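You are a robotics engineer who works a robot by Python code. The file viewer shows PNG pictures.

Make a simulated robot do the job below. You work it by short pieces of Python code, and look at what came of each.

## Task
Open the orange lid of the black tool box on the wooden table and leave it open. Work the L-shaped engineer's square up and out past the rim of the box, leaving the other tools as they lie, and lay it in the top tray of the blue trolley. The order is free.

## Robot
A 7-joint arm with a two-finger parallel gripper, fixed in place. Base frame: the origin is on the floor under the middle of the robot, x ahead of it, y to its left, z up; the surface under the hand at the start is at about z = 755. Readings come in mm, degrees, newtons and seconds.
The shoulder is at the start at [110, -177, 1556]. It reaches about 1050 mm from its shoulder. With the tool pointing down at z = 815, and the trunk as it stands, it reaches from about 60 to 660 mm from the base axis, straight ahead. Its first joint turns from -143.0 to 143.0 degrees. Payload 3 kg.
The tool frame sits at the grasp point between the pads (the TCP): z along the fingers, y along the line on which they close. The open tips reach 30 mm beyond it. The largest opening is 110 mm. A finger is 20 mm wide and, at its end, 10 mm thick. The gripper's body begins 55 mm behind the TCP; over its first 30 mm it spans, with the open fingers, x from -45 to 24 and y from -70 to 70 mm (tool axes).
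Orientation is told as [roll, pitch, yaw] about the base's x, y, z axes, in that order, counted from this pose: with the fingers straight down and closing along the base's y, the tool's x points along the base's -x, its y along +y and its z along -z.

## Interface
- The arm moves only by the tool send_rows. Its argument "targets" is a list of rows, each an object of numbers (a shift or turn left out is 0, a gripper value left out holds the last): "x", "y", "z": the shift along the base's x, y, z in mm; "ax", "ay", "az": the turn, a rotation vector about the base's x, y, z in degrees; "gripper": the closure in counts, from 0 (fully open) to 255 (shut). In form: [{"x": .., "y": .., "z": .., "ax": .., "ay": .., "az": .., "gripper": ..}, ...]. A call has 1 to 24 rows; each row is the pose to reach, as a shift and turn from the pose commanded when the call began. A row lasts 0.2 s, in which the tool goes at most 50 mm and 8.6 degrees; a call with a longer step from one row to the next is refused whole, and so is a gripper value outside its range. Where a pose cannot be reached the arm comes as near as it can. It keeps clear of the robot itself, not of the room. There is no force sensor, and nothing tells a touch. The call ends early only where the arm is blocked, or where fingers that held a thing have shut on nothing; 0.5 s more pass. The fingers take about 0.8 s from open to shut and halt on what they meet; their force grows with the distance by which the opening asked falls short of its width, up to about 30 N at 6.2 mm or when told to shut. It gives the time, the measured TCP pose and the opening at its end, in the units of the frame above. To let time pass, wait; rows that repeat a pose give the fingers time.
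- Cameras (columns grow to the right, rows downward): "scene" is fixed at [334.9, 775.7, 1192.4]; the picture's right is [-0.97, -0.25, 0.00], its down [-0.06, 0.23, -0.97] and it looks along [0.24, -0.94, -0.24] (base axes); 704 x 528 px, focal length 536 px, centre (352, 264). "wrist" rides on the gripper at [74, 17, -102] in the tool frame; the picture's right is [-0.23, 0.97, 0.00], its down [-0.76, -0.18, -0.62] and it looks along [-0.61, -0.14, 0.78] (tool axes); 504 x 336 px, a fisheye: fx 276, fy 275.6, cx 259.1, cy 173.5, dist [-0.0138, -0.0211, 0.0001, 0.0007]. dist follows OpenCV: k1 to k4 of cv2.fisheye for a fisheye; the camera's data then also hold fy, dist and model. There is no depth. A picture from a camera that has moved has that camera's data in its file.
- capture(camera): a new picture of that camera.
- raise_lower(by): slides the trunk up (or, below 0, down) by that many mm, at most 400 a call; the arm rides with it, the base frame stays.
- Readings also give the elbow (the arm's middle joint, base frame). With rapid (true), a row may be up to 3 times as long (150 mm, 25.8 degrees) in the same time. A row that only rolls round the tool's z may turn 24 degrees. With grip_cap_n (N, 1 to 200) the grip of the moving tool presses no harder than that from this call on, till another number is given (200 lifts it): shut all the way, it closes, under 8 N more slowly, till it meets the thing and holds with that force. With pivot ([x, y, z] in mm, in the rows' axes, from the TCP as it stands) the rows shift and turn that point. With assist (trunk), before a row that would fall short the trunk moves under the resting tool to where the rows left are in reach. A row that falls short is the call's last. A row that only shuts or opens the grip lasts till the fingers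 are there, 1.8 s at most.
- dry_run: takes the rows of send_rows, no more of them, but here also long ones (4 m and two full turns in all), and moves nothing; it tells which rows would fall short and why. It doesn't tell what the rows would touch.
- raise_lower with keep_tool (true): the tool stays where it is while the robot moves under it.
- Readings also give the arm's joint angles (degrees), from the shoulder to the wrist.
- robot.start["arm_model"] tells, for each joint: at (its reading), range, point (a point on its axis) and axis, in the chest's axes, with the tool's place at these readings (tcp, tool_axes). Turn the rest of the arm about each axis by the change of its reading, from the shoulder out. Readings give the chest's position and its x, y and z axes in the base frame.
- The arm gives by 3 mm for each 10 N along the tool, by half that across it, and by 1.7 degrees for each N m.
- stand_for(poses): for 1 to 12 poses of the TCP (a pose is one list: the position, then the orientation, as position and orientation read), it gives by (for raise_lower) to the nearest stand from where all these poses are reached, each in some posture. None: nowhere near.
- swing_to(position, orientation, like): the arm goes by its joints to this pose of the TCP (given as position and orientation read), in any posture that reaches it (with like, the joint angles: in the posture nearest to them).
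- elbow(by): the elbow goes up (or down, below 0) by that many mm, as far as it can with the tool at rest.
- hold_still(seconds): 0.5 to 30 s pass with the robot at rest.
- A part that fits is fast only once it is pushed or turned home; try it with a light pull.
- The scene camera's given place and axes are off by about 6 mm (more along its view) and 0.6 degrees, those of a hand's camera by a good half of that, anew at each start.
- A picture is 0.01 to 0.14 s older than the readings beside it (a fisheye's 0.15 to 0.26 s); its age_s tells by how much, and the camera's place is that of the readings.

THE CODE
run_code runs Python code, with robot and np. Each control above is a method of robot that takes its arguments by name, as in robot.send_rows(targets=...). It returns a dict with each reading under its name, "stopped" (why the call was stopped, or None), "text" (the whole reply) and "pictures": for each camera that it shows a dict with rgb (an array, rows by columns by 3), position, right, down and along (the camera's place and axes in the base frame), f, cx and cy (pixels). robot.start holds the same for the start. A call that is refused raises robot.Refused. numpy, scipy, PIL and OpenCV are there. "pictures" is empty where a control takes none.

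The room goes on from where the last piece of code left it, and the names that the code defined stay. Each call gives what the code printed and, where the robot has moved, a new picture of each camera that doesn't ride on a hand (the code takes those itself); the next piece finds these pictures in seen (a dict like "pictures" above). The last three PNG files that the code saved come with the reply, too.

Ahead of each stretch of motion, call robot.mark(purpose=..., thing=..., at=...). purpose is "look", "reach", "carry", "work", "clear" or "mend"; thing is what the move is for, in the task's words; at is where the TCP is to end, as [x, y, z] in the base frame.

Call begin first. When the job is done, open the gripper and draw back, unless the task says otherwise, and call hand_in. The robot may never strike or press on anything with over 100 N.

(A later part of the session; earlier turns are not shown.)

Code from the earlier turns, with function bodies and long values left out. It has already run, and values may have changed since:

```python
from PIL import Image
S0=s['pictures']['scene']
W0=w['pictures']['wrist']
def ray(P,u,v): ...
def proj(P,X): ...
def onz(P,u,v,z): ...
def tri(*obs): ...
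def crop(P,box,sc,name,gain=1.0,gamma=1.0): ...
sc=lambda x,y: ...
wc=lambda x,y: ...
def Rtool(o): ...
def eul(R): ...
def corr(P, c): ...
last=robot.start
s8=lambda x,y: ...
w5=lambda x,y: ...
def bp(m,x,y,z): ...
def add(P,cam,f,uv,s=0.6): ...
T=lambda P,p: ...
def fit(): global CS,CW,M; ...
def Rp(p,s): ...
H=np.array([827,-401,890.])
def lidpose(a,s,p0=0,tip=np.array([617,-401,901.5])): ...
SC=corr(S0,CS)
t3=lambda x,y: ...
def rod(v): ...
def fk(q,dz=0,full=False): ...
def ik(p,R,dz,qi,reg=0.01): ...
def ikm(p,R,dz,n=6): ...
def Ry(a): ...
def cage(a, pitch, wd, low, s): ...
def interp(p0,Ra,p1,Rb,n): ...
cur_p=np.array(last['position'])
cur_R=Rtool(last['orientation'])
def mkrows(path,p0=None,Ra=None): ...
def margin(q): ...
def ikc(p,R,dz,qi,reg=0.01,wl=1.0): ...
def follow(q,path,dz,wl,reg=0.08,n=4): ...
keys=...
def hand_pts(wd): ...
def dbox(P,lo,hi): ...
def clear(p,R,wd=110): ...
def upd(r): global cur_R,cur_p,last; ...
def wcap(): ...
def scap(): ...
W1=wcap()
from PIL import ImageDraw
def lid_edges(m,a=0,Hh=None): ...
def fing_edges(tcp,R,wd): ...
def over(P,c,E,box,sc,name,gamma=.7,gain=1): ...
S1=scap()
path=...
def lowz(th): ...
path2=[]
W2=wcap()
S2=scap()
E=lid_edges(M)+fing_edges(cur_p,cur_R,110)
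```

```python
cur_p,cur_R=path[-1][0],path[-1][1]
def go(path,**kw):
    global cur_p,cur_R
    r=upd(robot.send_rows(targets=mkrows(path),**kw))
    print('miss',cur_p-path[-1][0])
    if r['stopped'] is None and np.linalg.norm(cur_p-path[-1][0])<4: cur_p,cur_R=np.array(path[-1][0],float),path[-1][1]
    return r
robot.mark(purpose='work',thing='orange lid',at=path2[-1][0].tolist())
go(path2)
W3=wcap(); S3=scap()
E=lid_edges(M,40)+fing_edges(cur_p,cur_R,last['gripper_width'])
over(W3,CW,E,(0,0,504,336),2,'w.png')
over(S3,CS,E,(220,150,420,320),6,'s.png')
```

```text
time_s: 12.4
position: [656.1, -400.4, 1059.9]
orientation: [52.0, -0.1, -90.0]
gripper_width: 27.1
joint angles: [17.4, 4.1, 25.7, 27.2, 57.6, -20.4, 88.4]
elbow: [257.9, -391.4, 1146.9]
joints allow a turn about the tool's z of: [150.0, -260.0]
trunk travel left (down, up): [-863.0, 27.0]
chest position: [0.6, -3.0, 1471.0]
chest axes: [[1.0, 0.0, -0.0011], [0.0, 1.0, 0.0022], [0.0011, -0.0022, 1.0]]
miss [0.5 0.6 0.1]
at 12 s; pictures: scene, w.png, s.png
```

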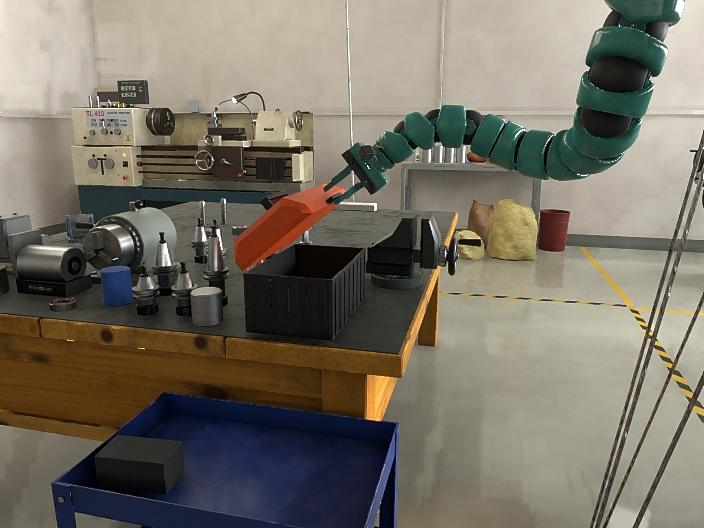

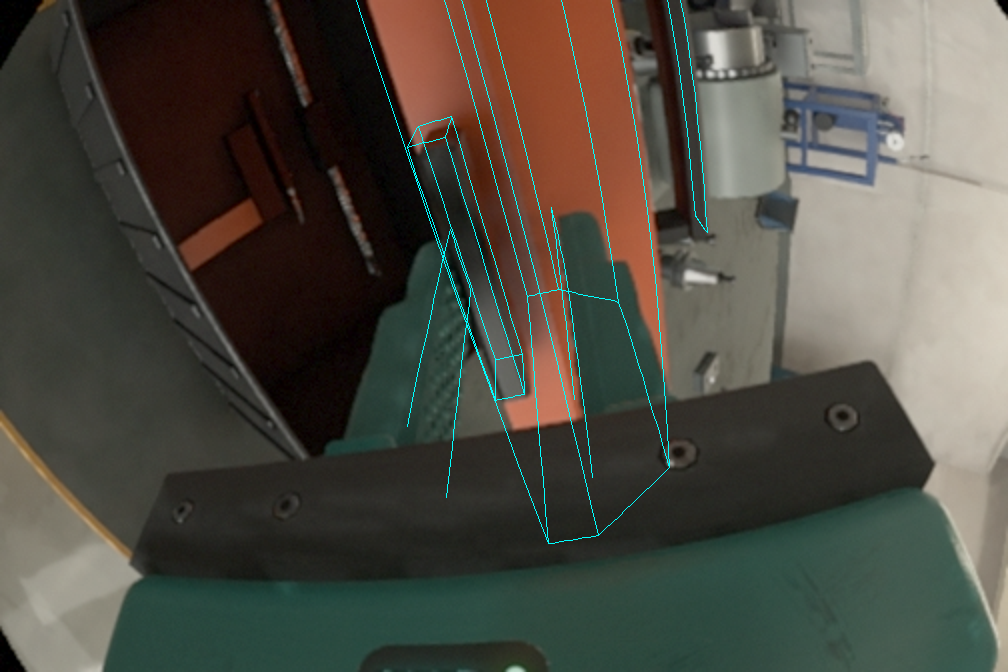

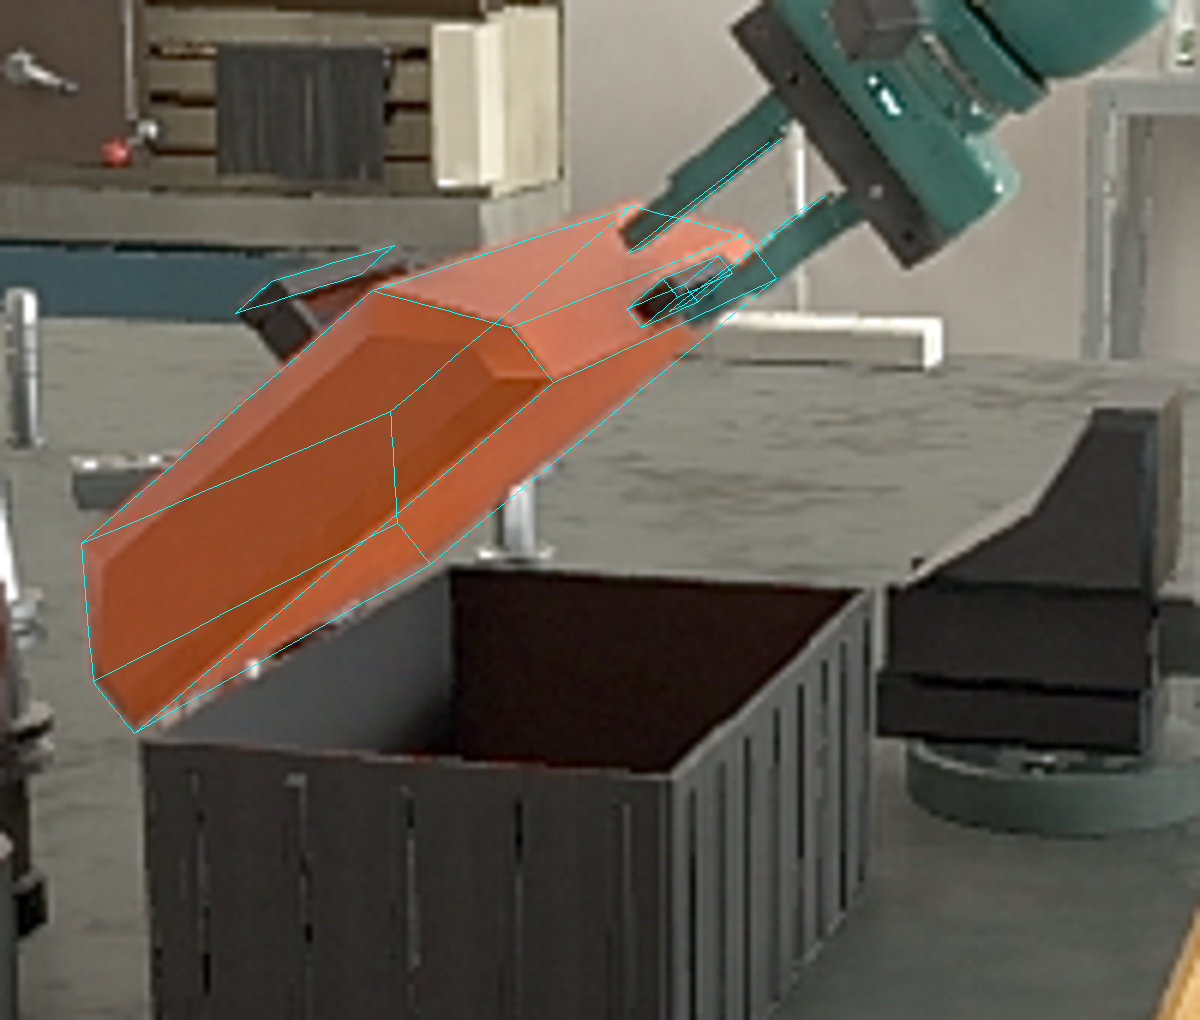

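```python
path=[]
for a,wd in [(42,26),(46,22),(51,18),(56,18),(61,18),(66,18),(70.5,18),(74.5,18),(78,18),(80,18)]:
    pi=38+14*(a-40)/40; path.append(cage(a,pi,wd,(617.5,897),1)+(wd,))
print(robot.dry_run(targets=mkrows(path))['text'])
robot.mark(purpose='work',thing='orange lid',at=path[-1][0].tolist())
go(path)
W4=wcap(); S4=scap()
E=lid_edges(M,80)+fing_edges(cur_p,cur_R,last['gripper_width'])
over(W4,CW,E,(0,0,504,336),2,'w.png')
over(S4,CS,E,(190,130,390,300),6,'s.png')
crop(W3,(30,0,230,200),5,'t.png',gamma=.55)
```

```text
every row is in reach
time_s: 14.8
position: [785.3, -401.8, 1130.6]
orientation: [37.9, 0.0, -90.1]
gripper_width: 17.7
joint angles: [-0.9, 15.3, 22.9, 18.0, 44.8, -28.4, 77.7]
elbow: [441.0, -354.7, 1240.1]
joints allow a turn about the tool's z of: [100.0, -250.0]
trunk travel left (down, up): [-863.0, 27.0]
chest position: [0.7, -2.7, 1471.1]
chest axes: [[1.0, -0.0002, -0.0007], [0.0002, 1.0, 0.0017], [0.0007, -0.0017, 1.0]]
miss [-0.8 -0.8  3.9]
at 15 s; pictures: scene, w.png, s.png, t.png
```

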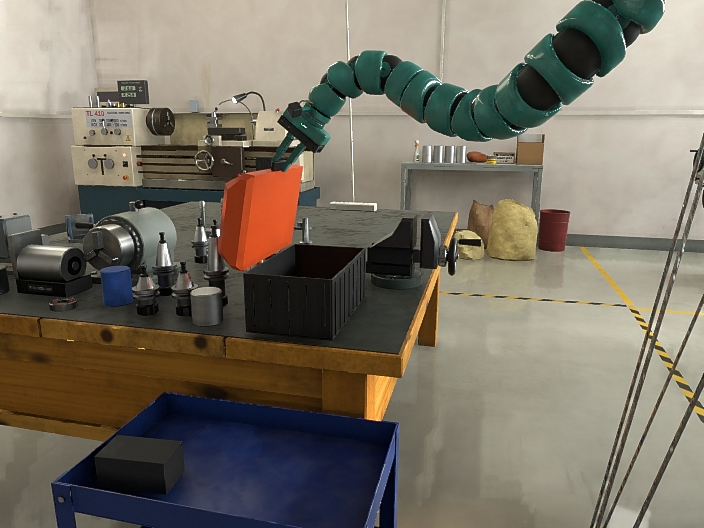

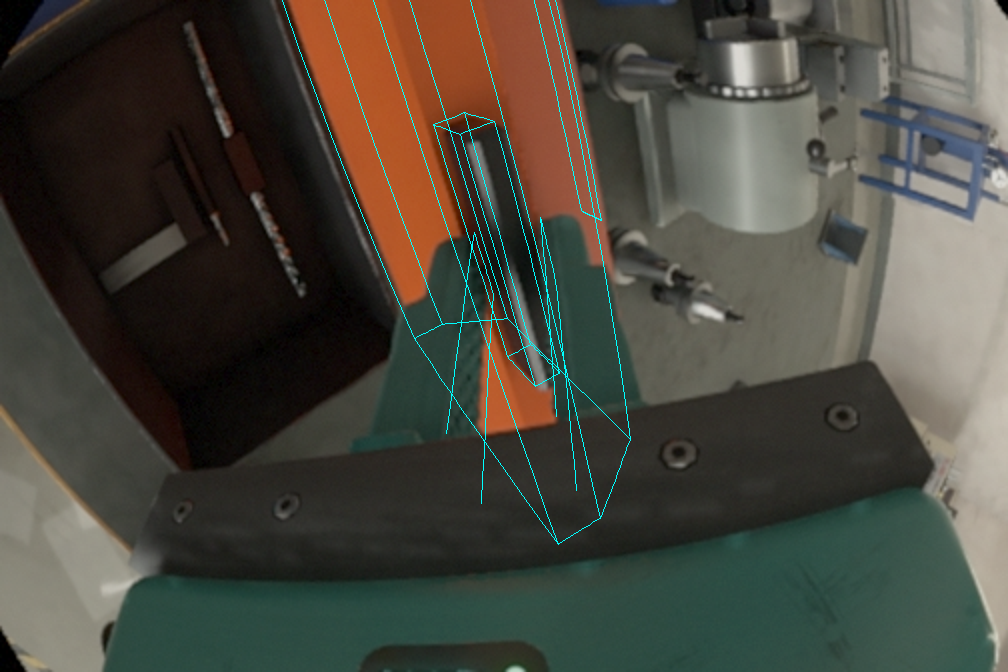

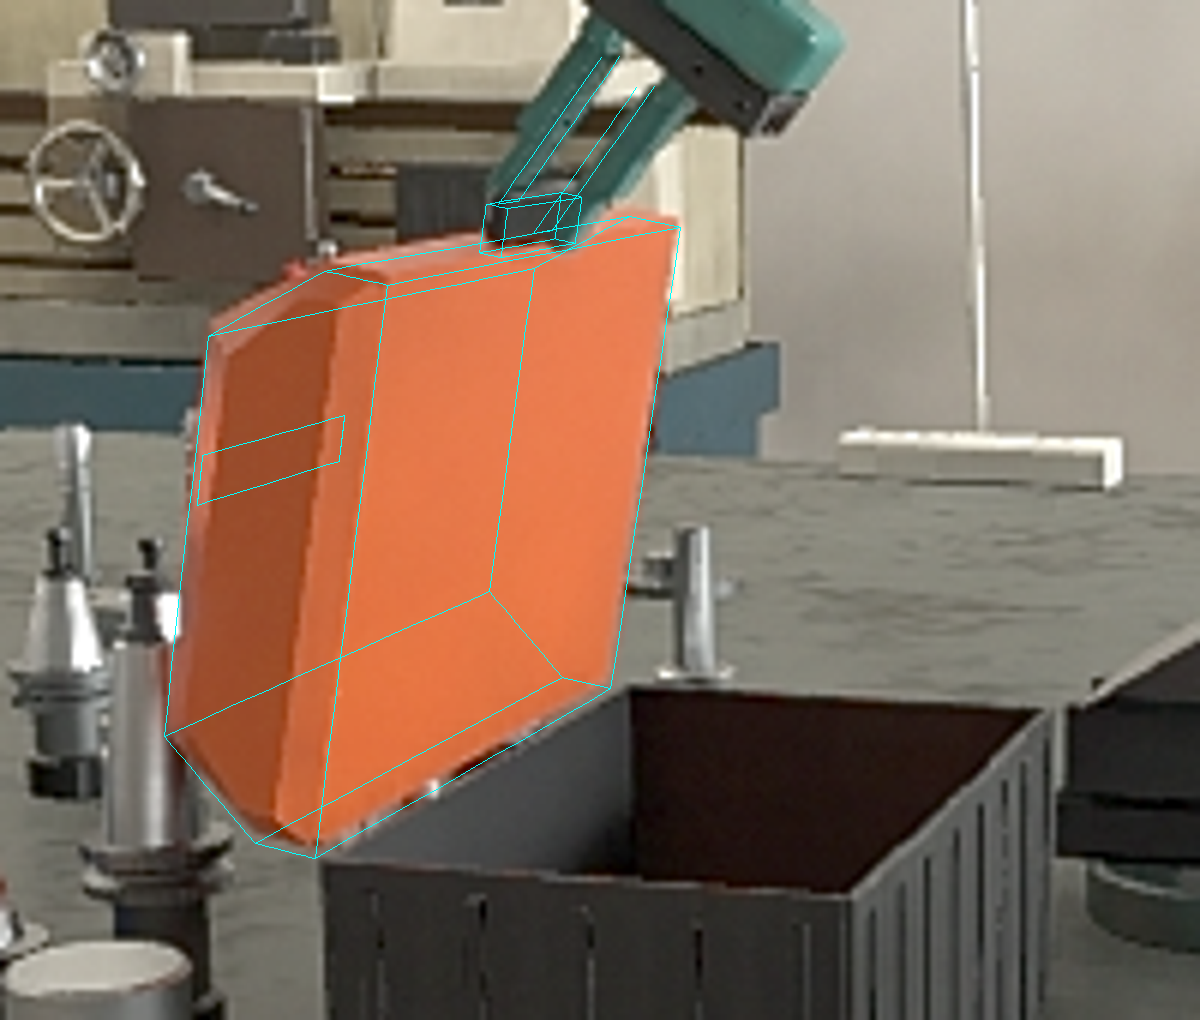

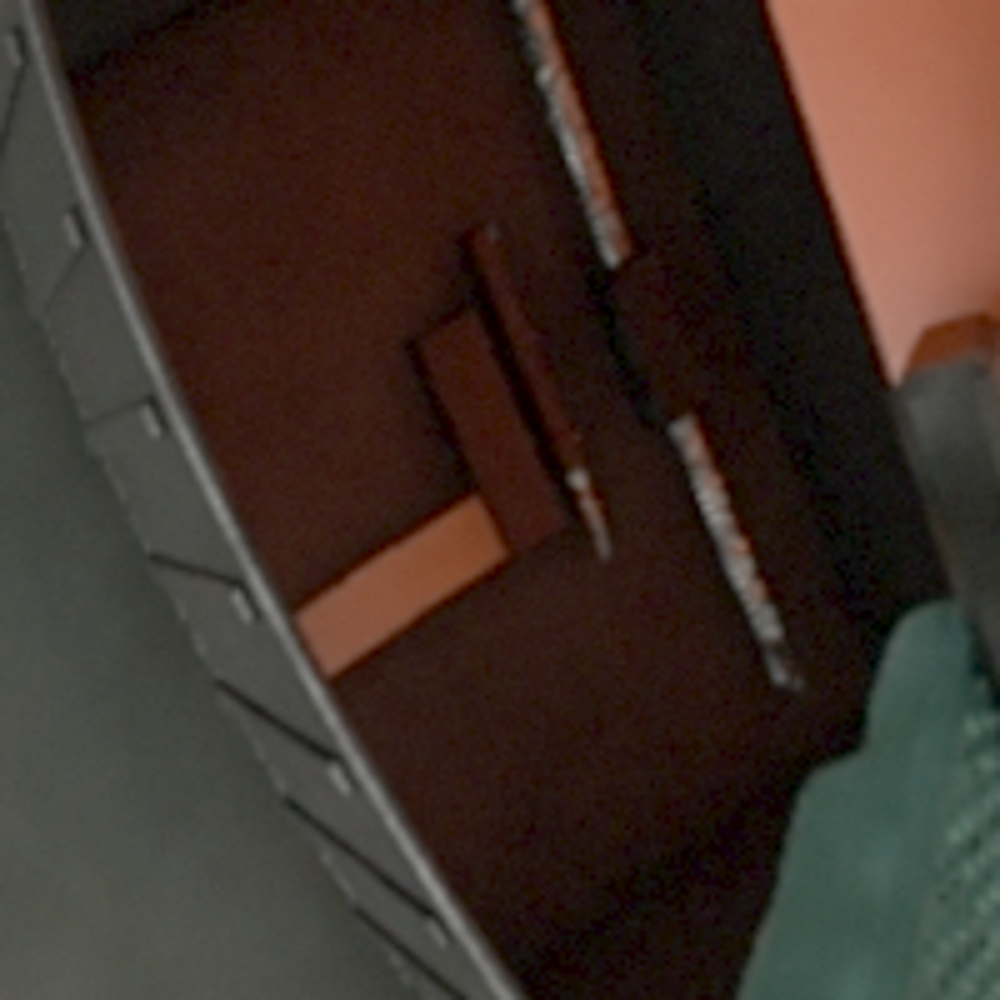

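```python
crop(W4,(190,30,330,220),6,'w.png',gamma=.55)
crop(S4,(205,150,315,280),8,'s.png',gamma=.8)
C=lambda P:corr(P,CW)
print('holder1',tri((C(W4),697/2-.5,77/2-.5),(C(W0),545/2-.5,350/2-.5),(C(W1),80+1092/4-.5,62/4-.5),(SC,190+150/6-.5,130+540/6-.5)))
print('holder2',tri((C(W4),694/2-.5,279/2-.5),(C(W0),431/2-.5,293/2-.5),(C(W1),80+914/4-.5,330/4-.5)))
H2=np.array([829.5,-401,892])
for a in (90,100,105,110,115,120):
    print(a,[ (H2+Ry(a)@(np.array([x,-401,z])-H2))[[0,2]] for x,z in [(715,996),(735,996),(651,956),(798,956)]])
E=lid_edges(M,80.3,H2)
over(W4,CW,E,(130,0,330,220),5,'t.png')
```

```text
holder1 (array([ 974.1, -401.1,  981.9]), [51.3, 20.3, 23.1, 9.2])
holder2 (array([ 825.1, -455.3, 1047.8]), [79.2, 13.7, 73.9])
90 [array([ 933.5, 1006.5]), array([933.5, 986.5]), array([ 893.5, 1070.5]), array([893.5, 923.5])]
100 [array([951.8, 986.7]), array([948.3, 967. ]), array([ 923.5, 1056.7]), array([898. , 911.9])]
105 [array([959.6, 975.7]), array([954.4, 956.4]), array([ 937.5, 1047.9]), array([899.5, 905.9])]
110 [array([966.4, 964. ]), array([959.5, 945.2]), array([ 950.7, 1037.8]), array([900.4, 899.7])]
115 [array([972.1, 951.8]), array([963.7, 933.7]), array([ 962.9, 1026.7]), array([900.8, 893.5])]
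120 [array([976.8, 939.2]), array([966.8, 921.8]), array([ 974.2, 1014.6]), array([900.7, 887.3])]
at 15 s; pictures: w.png, s.png, t.png
```

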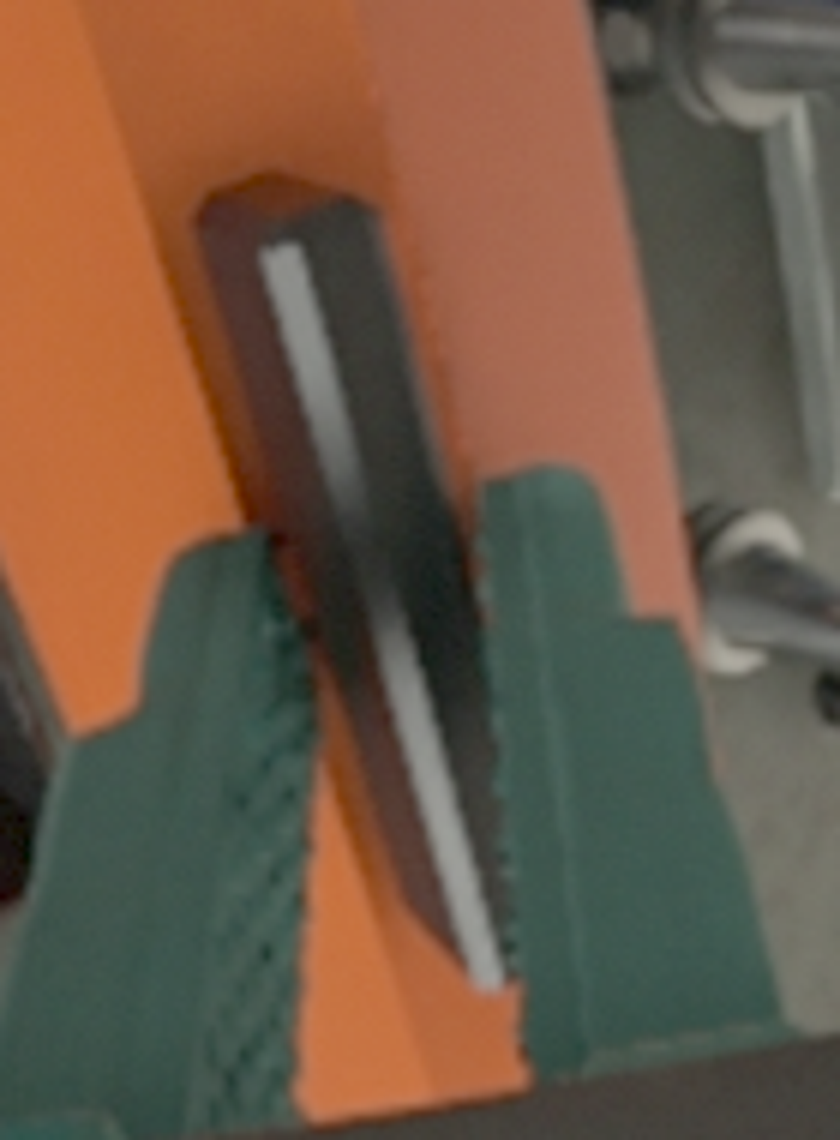

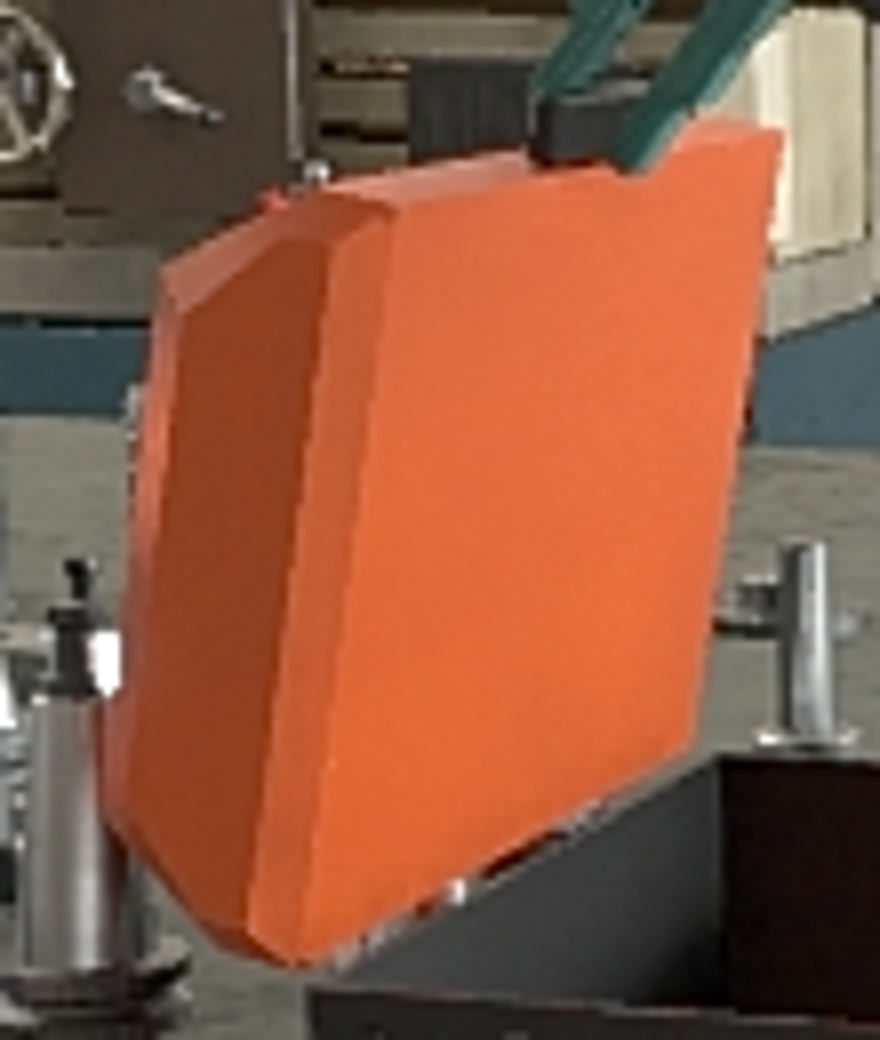

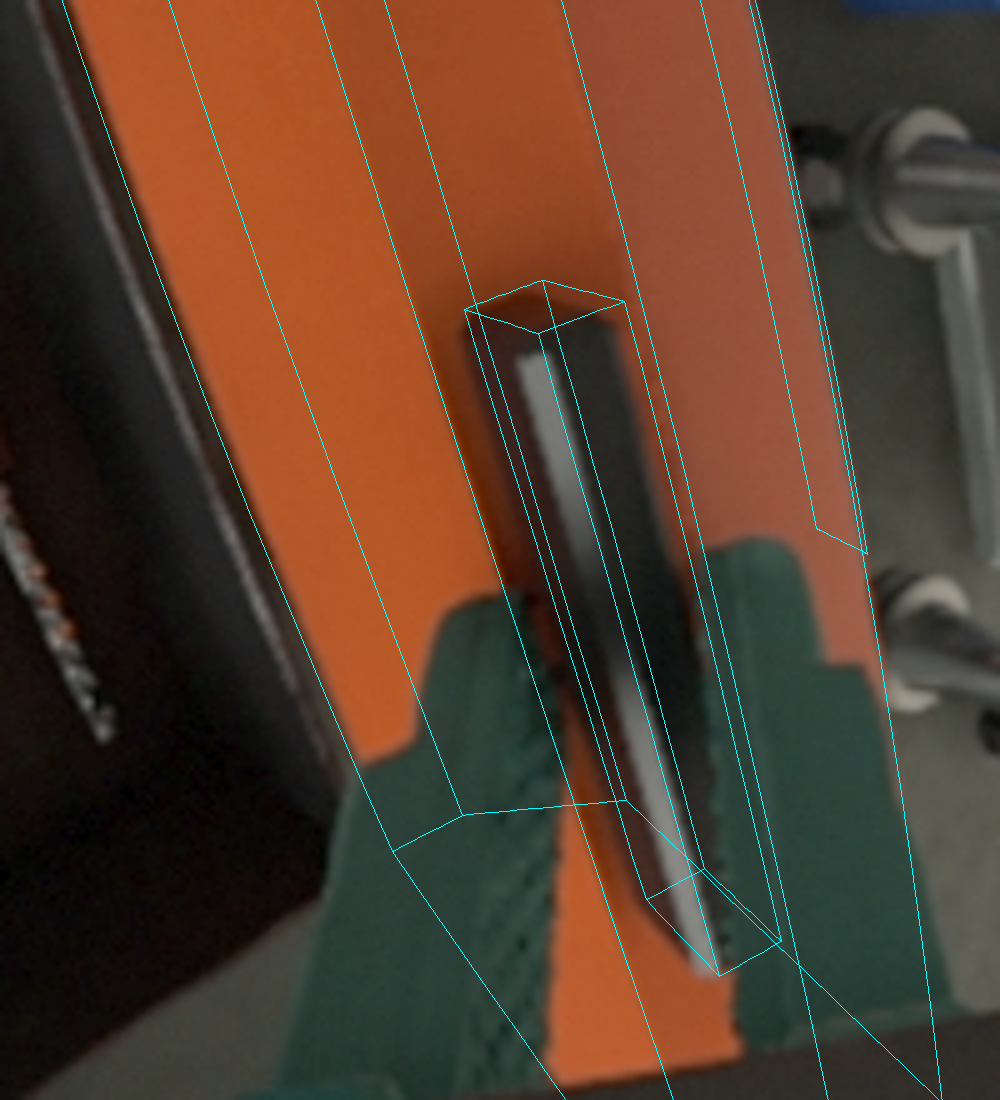

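```python
X,e=tri((C(W0),545/2-.5,350/2-.5),(C(W1),80+1092/4-.5,62/4-.5),(SC,190+150/6-.5,130+540/6-.5));print('holder1',X,e,proj(C(W4),X)*2)
X,e=tri((C(W0),431/2-.5,293/2-.5),(C(W1),80+914/4-.5,330/4-.5),(SC,*s8(282,157)));print('holder2',X,e,proj(C(W4),X)*2)
cmd_p,cmd_R=path[-1][0],path[-1][1]
H=H2
def tolid(X,a): return H+Ry(-a)@(X-H)
print('tips in lid frame',tolid(cur_p+cur_R@[0,-8.9,30],80.2),tolid(cur_p+cur_R@[0,8.9,30],80.2))
for a in (95,100,105,110):
    for pi in (45,50,55,60,65):
        print(a,pi,robot.dry_run(targets=mkrows([cage(a,pi,18,(616,897),1)],cmd_p,cmd_R))['text'][:150])
```

```text
holder1 [ 963.1 -397.4  968. ] [3.4, 5.4, 8.1] [579.9  71.7]
holder2 [ 865.3 -493.4  943.1] [12.6, 19.2, 8.5] [468.6 266.2]
tips in lid frame [ 617.5 -401.8  895.3] [ 609.1 -401.8  911. ]
95 45 every row is in reach
95 50 every row is in reach
95 55 every row is in reach
95 60 every row is in reach
95 65 every row is in reach
100 45 every row is in reach
100 50 every row is in reach
100 55 every row is in reach
100 60 every row is in reach
100 65 every row is in reach
105 45 every row is in reach
105 50 every row is in reach
105 55 every row is in reach
105 60 every row is in reach
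105 65 would fall short: row 1 (row 1: the arm can't take that pose from this posture; short by 11.0 mm and 1.0 degrees; no clear posture reaches the last po
110 45 every row is in reach
110 50 every row is in reach
110 55 every row is in reach
110 60 would fall short: row 1 (row 1: the arm can't take that pose from this posture; short by 13.0 mm and 1.0 degrees; no clear posture reaches the last po
110 65 would fall short: row 1 (row 1: the arm can't take that pose from this posture; short by 25.0 mm and 3.0 degrees; no clear posture reaches the last po
at 15 s; pictures: scene
```

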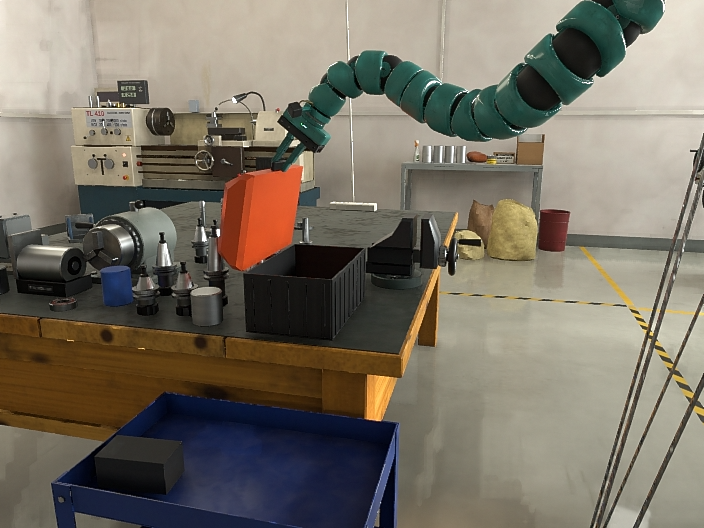

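```python
a=crop(W0,(200,110,340,200),6,'a.png',gamma=.6)
b=crop(W1,(270,0,410,110),6,'a.png',gamma=.6)
c=crop(W4,(270,0,370,60),6,'a.png',gamma=.6)
d=crop(S0,(180,200,280,330),6,'a.png',gamma=.8)
im=Image.new('RGB',(1440,1200));im.paste(a,(0,0));im.paste(b,(0,540));im.paste(c,(840,0));im.paste(d,(840,360));im.save('a.png')
```

```text
at 15 s; pictures: a.png
```

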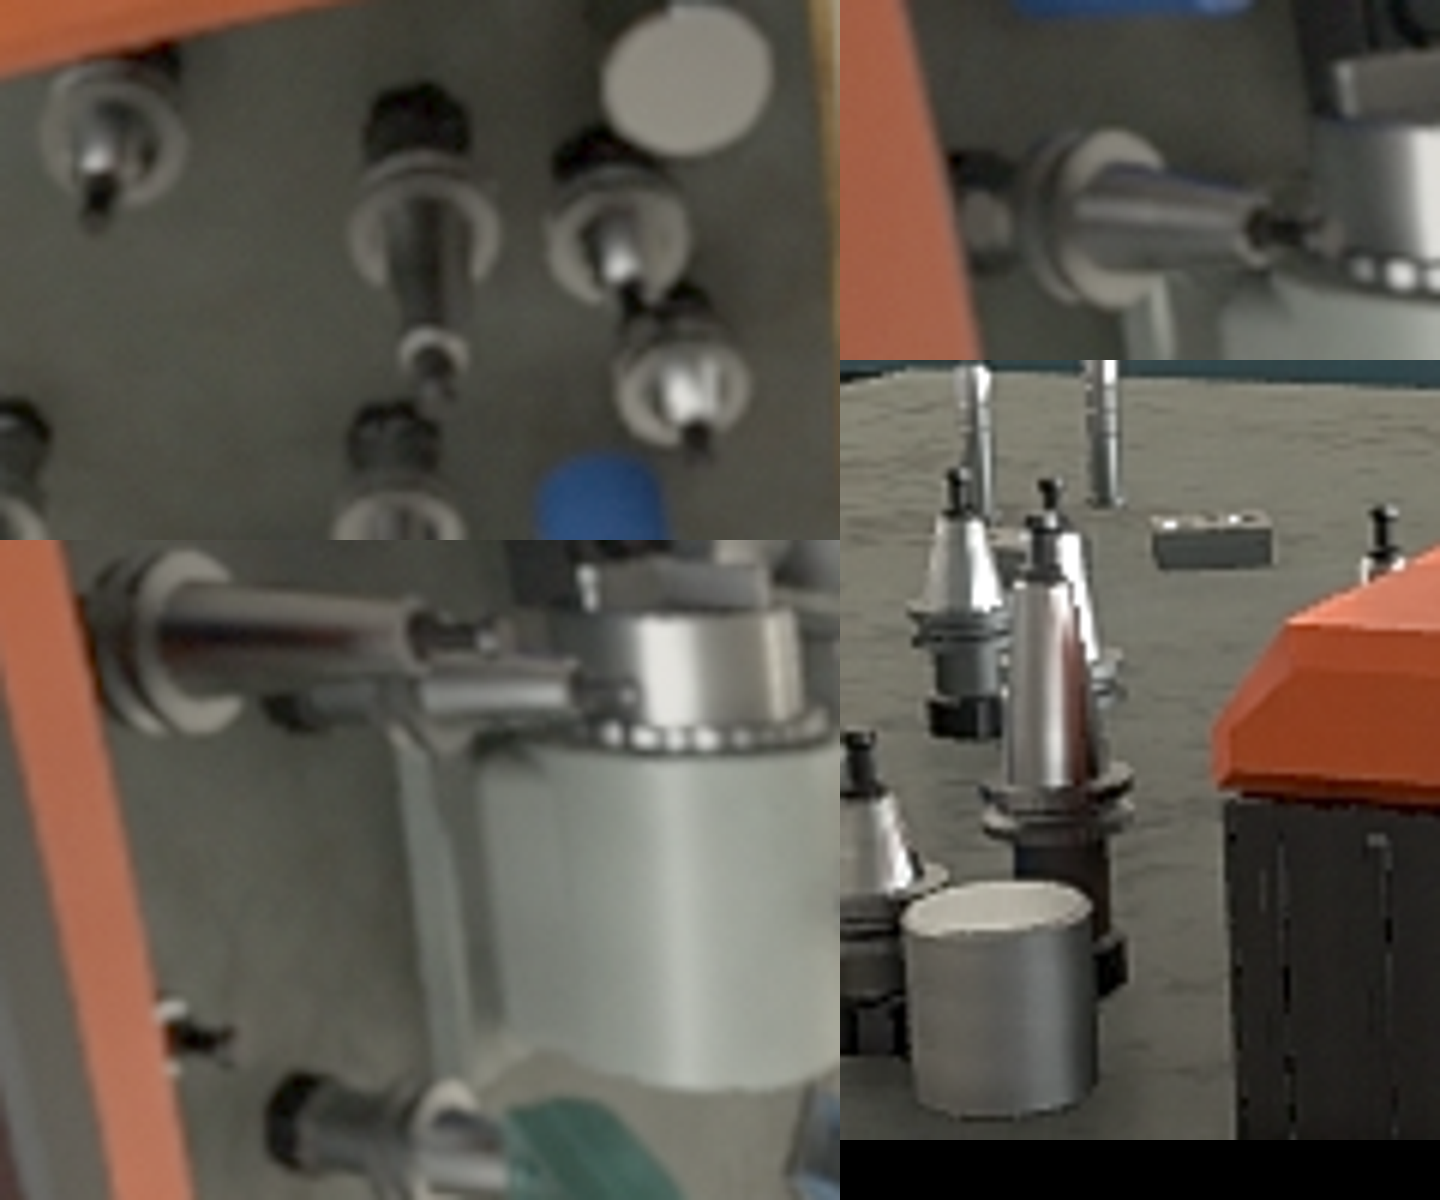

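```python
X,e=tri((C(W0),200+437/6-.5,110+395/6-.5),(C(W1),270+500/6-.5,(637-540)/6-.5),(C(W4),270+(990-840)/6-.5,222/6-.5),(SC,180+(1043-840)/6-.5,200+(522-360)/6-.5));print('holder1',X,e)
print(tri((C(W0),200+437/6-.5,110+395/6-.5),(C(W1),270+500/6-.5,(637-540)/6-.5),(SC,180+(1043-840)/6-.5,200+(522-360)/6-.5)))
print('holder2',tri((C(W0),200+97/6-.5,110+220/6-.5),(C(W1),270+228/6-.5,(1042-540)/6-.5)))
K=X
for a in (95,98,100,102,104,106,108,110):
    c=tolid(K+[-7,0,0],a); print(a,c,np.hypot(max(0,c[0]-735,715-c[0]),max(0,c[2]-996)))
```

```text
holder1 [ 975.2 -401.1  956.4] [3.3, 0.8, 4.4, 0.7]
(array([ 973.3, -400.1,  956. ]), [1.5, 0.9, 0.9])
holder2 (array([ 920.4, -521.9,  873.7]), [0.9, 0.9])
95 [ 753.2 -401.1 1024.5] 33.869532234547485
98 [ 746.4 -401.1 1020.4] 26.905770712082205
100 [ 742.  -401.1 1017.4] 22.50092558991722
102 [ 737.6 -401.1 1014.3] 18.455300164249387
104 [ 733.4 -401.1 1011. ] 14.985470774567034
106 [ 729.3 -401.1 1007.6] 11.560054741341446
108 [ 725.4 -401.1 1004. ] 7.9938465820754345
110 [ 721.5 -401.1 1000.3] 4.2911911720786975
at 15 s; pictures: none, as the robot has not moved
```

```python
cur_p,cur_R=cmd_p,cmd_R
path=[cage(a,pi,18,(616.3,896),1) for a,pi in [(81,53),(83,55),(85.5,57.5),(88,60),(89.5,61.5)]]
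print(robot.dry_run(targets=mkrows(path))['text'])
robot.mark(purpose='work',thing='orange lid',at=path[-1][0].tolist())
go(path)
W5=wcap(); S5=scap()
E=lid_edges(M,89.5)
crop(W5,(190,30,330,220),6,'w.png',gamma=.55)
over(W5,CW,E,(130,0,330,220),5,'t.png')
over(S5,CS,E,(190,130,330,280),7,'s.png')
```

```text
every row is in reach
time_s: 16.3
position: [824.3, -400.4, 1135.7]
orientation: [28.4, -0.1, -90.0]
gripper_width: 18.4
joint angles: [-8.6, 22.4, 21.7, 10.0, 28.8, -28.7, 65.9]
elbow: [510.7, -313.5, 1307.7]
joints allow a turn about the tool's z of: [120.0, -240.0]
trunk travel left (down, up): [-863.0, 27.0]
chest position: [3.1, -4.4, 1470.8]
chest axes: [[1.0, -0.0001, -0.0022], [0.0001, 1.0, 0.0019], [0.0022, -0.0019, 1.0]]
miss [-0.9  0.6 -0.2]
at 16 s; pictures: scene, w.png, t.png, s.png
```

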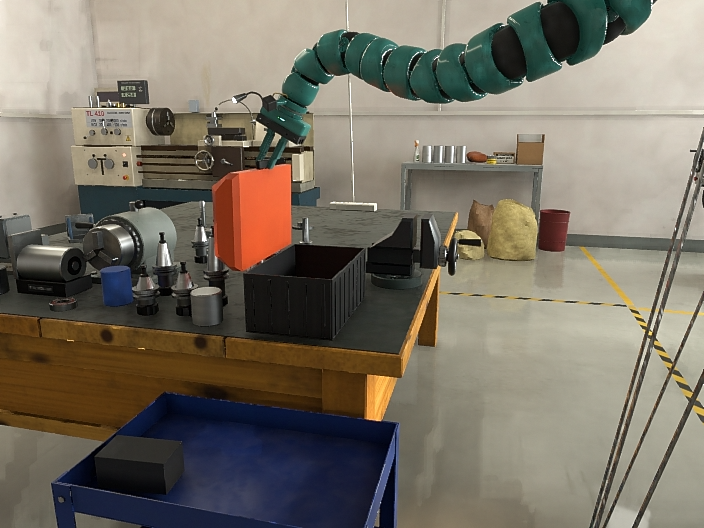

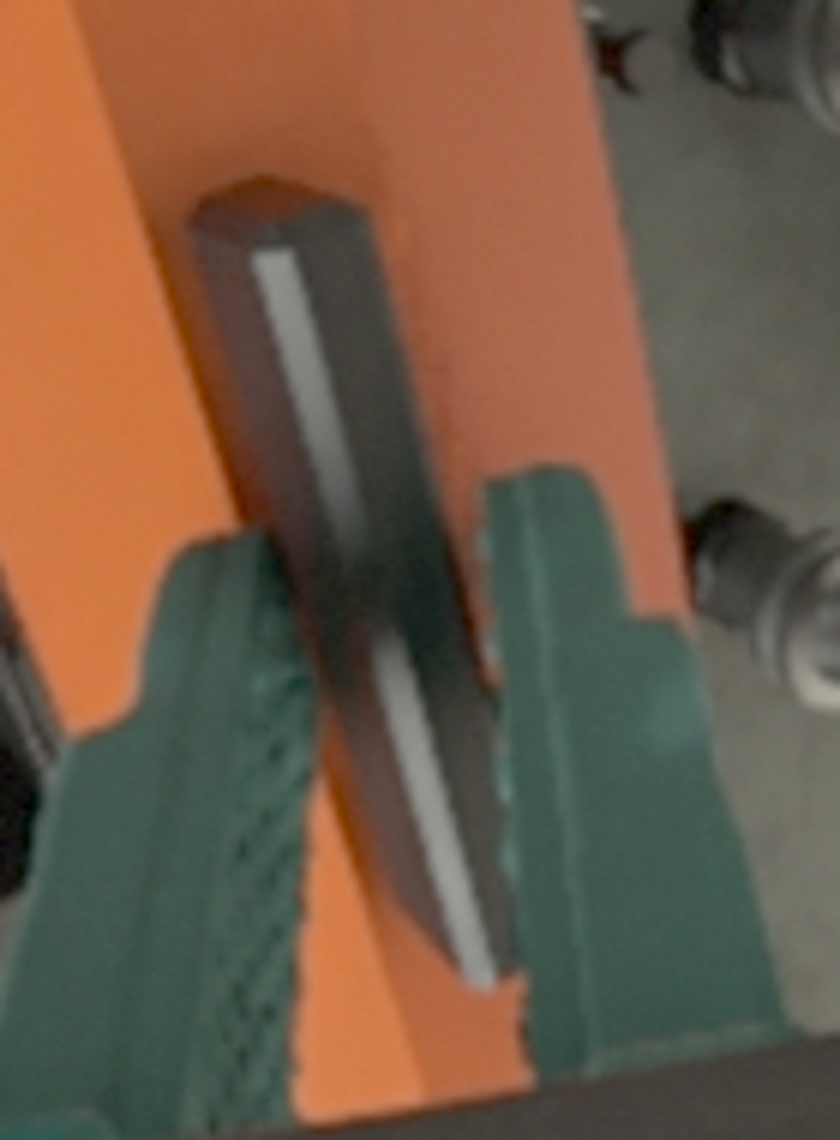

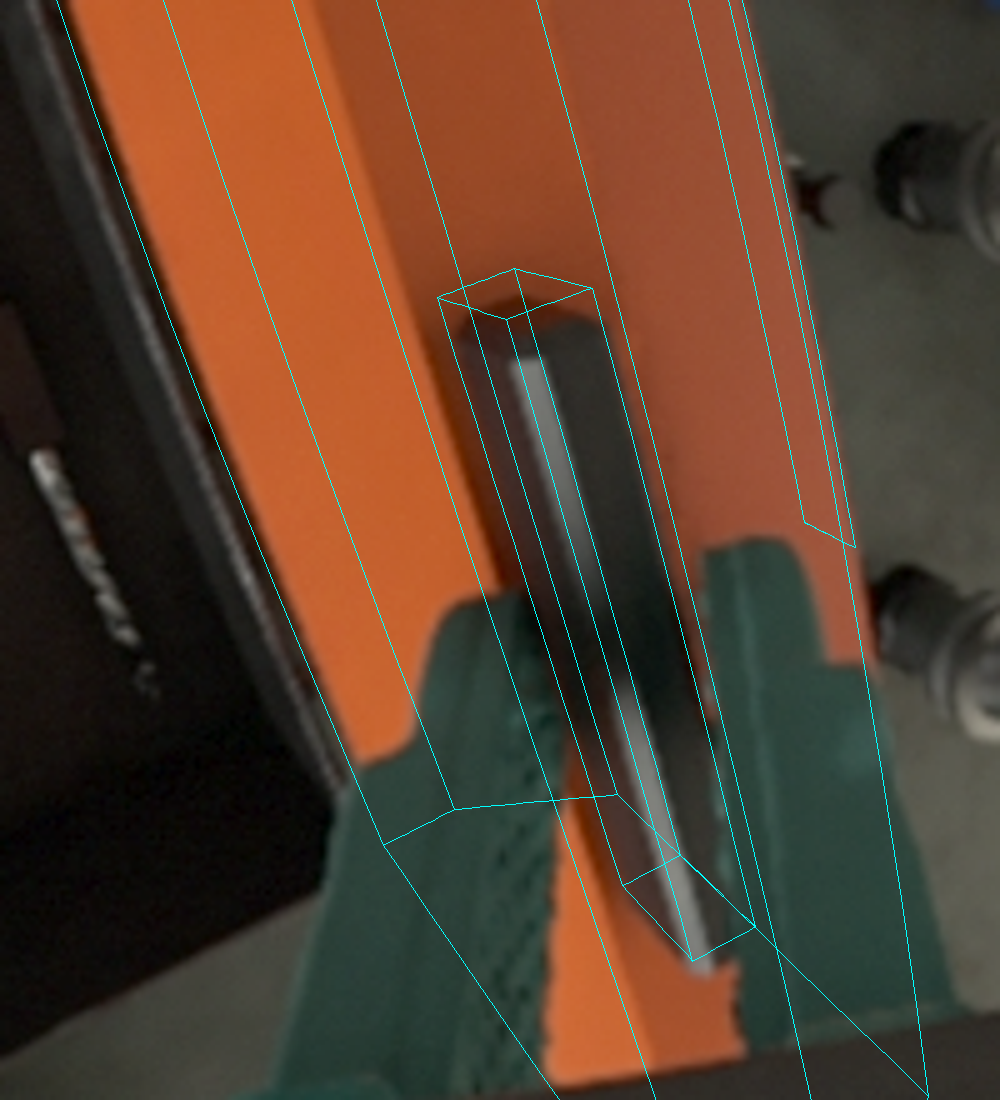

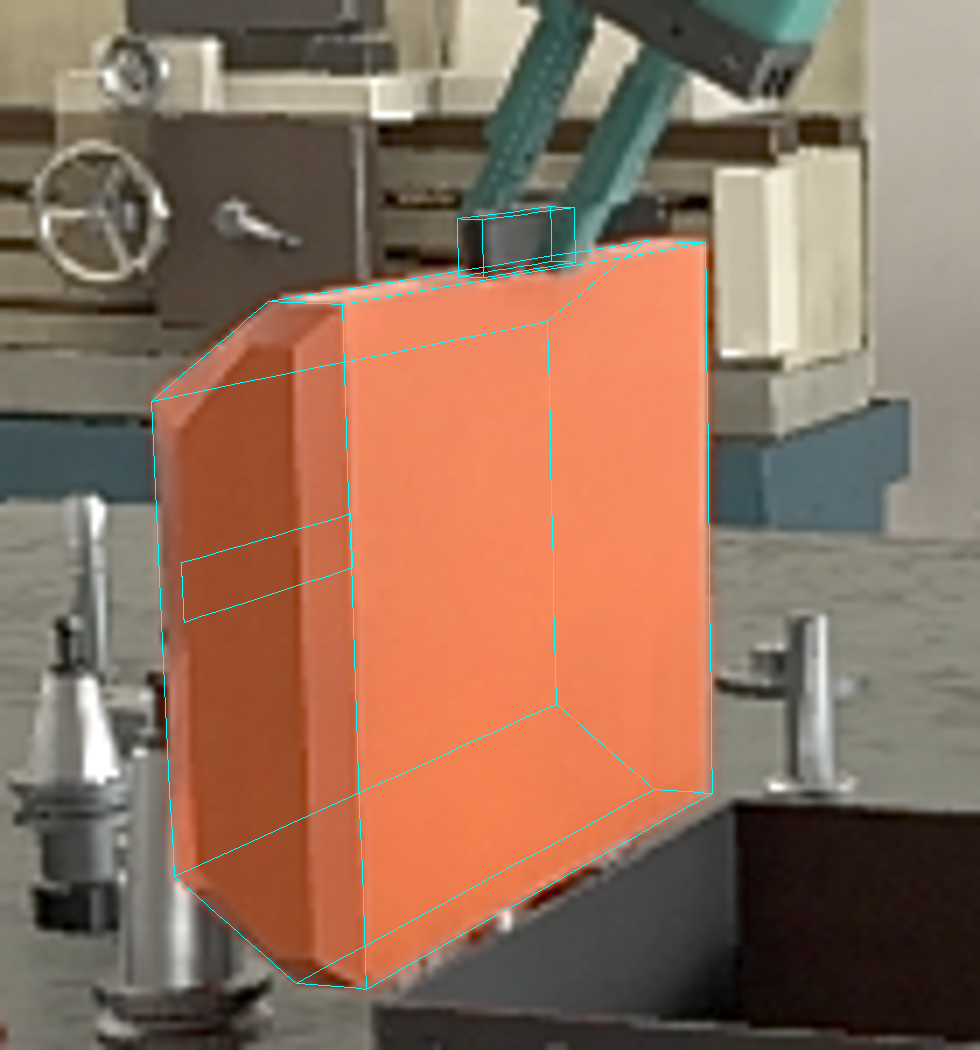

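```python
robot.mark(purpose='work',thing='orange lid',at=cage(100,63,18,(616,896),1)[0].tolist())
ims=[]
for a,pi in [(92,62),(94.5,62.5),(97,63)]:
    pz=cage(a,pi,18,(616.3,896),1)
    r=go([pz]); Wk=wcap(); ims.append(crop(Wk,(200,40,310,210),4,'a.png',gamma=.55))
    if r['stopped'] or r['position'][0]-pz[0][0]<-1.8: break
im=Image.new('RGB',(440*len(ims),680))
for i,x in enumerate(ims): im.paste(x,(440*i,0))
im.save('a.png'); print(a)
S6=scap();over(S6,CS,lid_edges(M,a),(180,130,380,350),5,'s.png')
```

```text
time_s: 17.0
position: [834.6, -401.5, 1134.8]
orientation: [28.0, -0.2, -90.0]
gripper_width: 18.4
joint angles: [-7.9, 23.8, 20.3, 8.3, 24.9, -27.7, 64.1]
elbow: [522.9, -304.9, 1316.4]
joints allow a turn about the tool's z of: [120.0, -240.0]
trunk travel left (down, up): [-863.0, 27.0]
chest position: [3.0, -4.6, 1470.9]
chest axes: [[1.0, 0.0001, -0.0022], [-0.0001, 1.0, 0.002], [0.0022, -0.002, 1.0]]
miss [-0.2 -0.5 -0.8]
time_s: 17.8
position: [844.4, -400.7, 1135.0]
orientation: [27.4, -0.2, -90.0]
gripper_width: 18.4
joint angles: [-6.7, 25.3, 18.7, 6.4, 21.1, -26.5, 62.7]
elbow: [535.1, -302.1, 1335.7]
joints allow a turn about the tool's z of: [110.0, -240.0]
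trunk travel left (down, up): [-863.0, 27.0]
chest position: [3.3, -4.5, 1470.8]
chest axes: [[1.0, 0.0, -0.0024], [0.0, 1.0, 0.002], [0.0024, -0.002, 1.0]]
miss [0.1 0.3 0. ]
time_s: 18.5
position: [855.6, -400.4, 1131.9]
orientation: [26.8, -0.1, -90.0]
gripper_width: 18.2
joint angles: [-4.2, 27.2, 16.4, 3.9, 17.0, -24.9, 61.5]
elbow: [549.9, -302.3, 1351.0]
joints allow a turn about the tool's z of: [110.0, -250.0]
trunk travel left (down, up): [-863.0, 27.0]
chest position: [3.5, -4.3, 1470.8]
chest axes: [[1.0, 0.0003, -0.0025], [-0.0003, 1.0, 0.0019], [0.0025, -0.0019, 1.0]]
miss [ 1.7  0.6 -2. ]
97
at 19 s; pictures: scene, a.png, s.png
```

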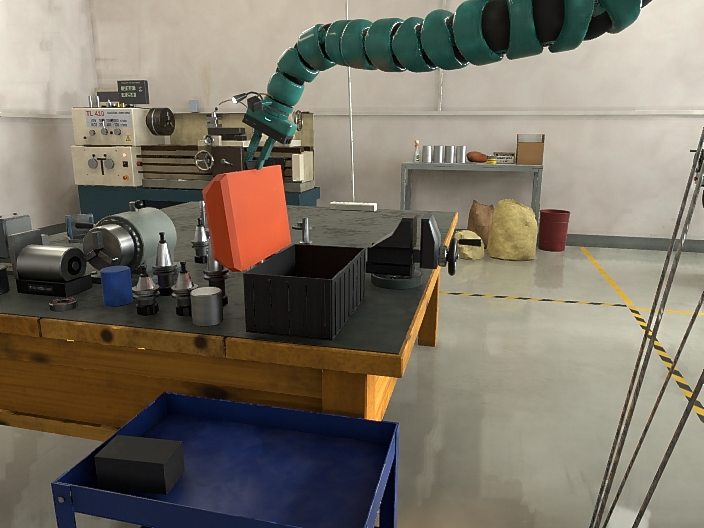

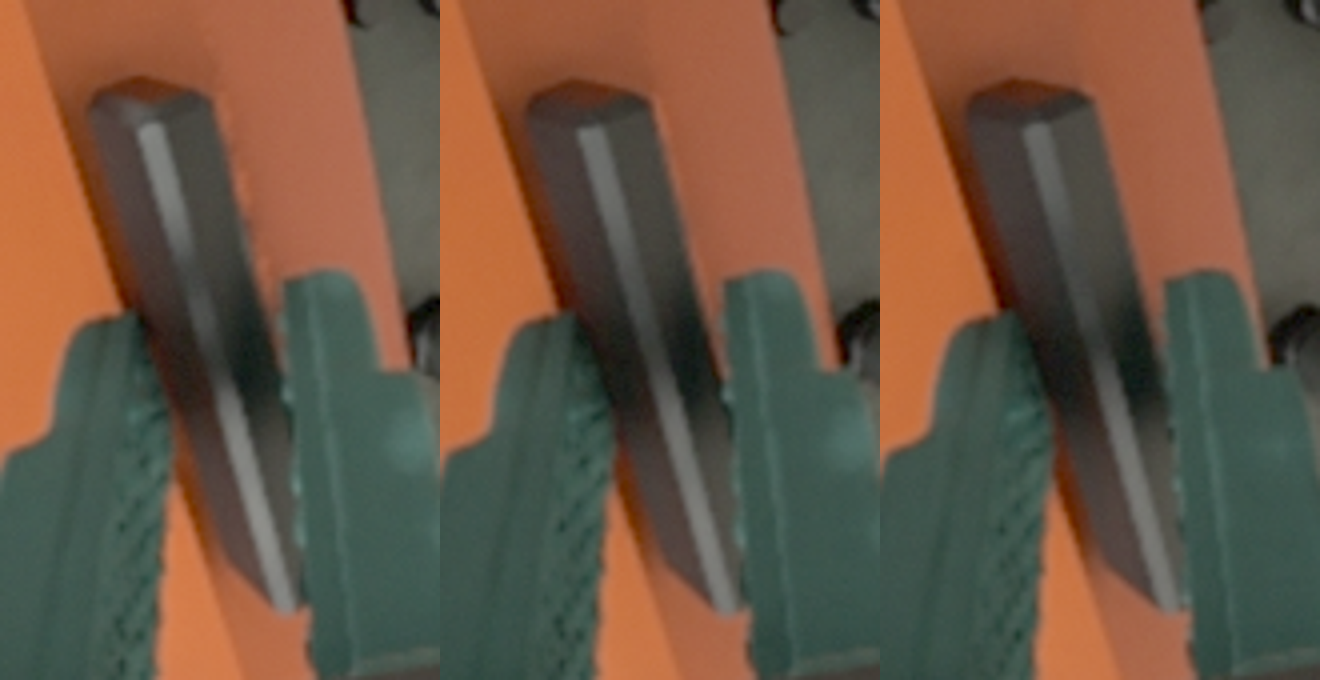

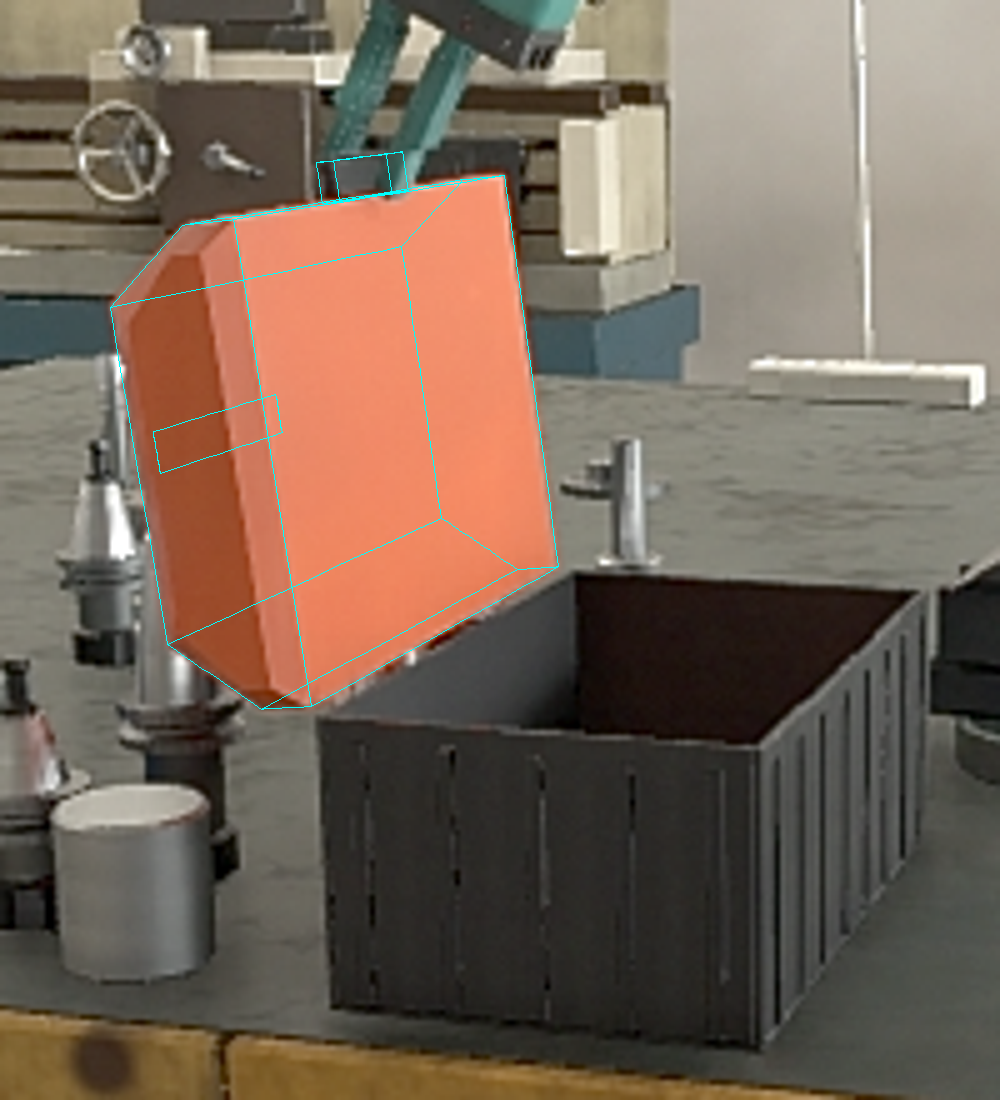

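```python
W6=Wk
def yz(P,u,v,z):
    o,d=ray(C(P),u,v); o=P['R'].T@(o-P['tcp']); d=P['R'].T@d; return (o+d*(z-o[2])/d[2])
c6=lambda x,y:(190+x/6-.5,30+y/6-.5)
for n,p,z in [('lower tip near',(268,528),30),('lower tip far',(318,690),30),('upper tip near',(482,482),30),('lip under base',(215,310),34),('lip under base far',(390,900),34),('stripe L',(255,255),19.5),('stripe R',(290,250),19),('lip top outer',(372,215),23),('lip top outer mid',(465,600),23)]:
    print(n,yz(W5,*c6(*p),z))
crop(W4,(20,0,200,180),6,'w.png',gamma=.55,gain=2)
crop(W6,(0,0,200,250),4,'t.png',gamma=.55,gain=2)
crop(W5,(0,0,200,250),4,'s.png',gamma=.55,gain=2)
```

```text
lower tip near [ 5.9 -8.6 30. ]
lower tip far [-11.6  -8.7  30. ]
upper tip near [ 5.9 10.6 30. ]
lip under base [25.5 -8.1 34. ]
lip under base far [-41.2  -9.1  34. ]
stripe L [33.6 -1.  19.5]
stripe R [33.4  1.7 19. ]
lip top outer [33.5  7.8 23. ]
lip top outer mid [-1.4  7.3 23. ]
at 19 s; pictures: w.png, t.png, s.png
```

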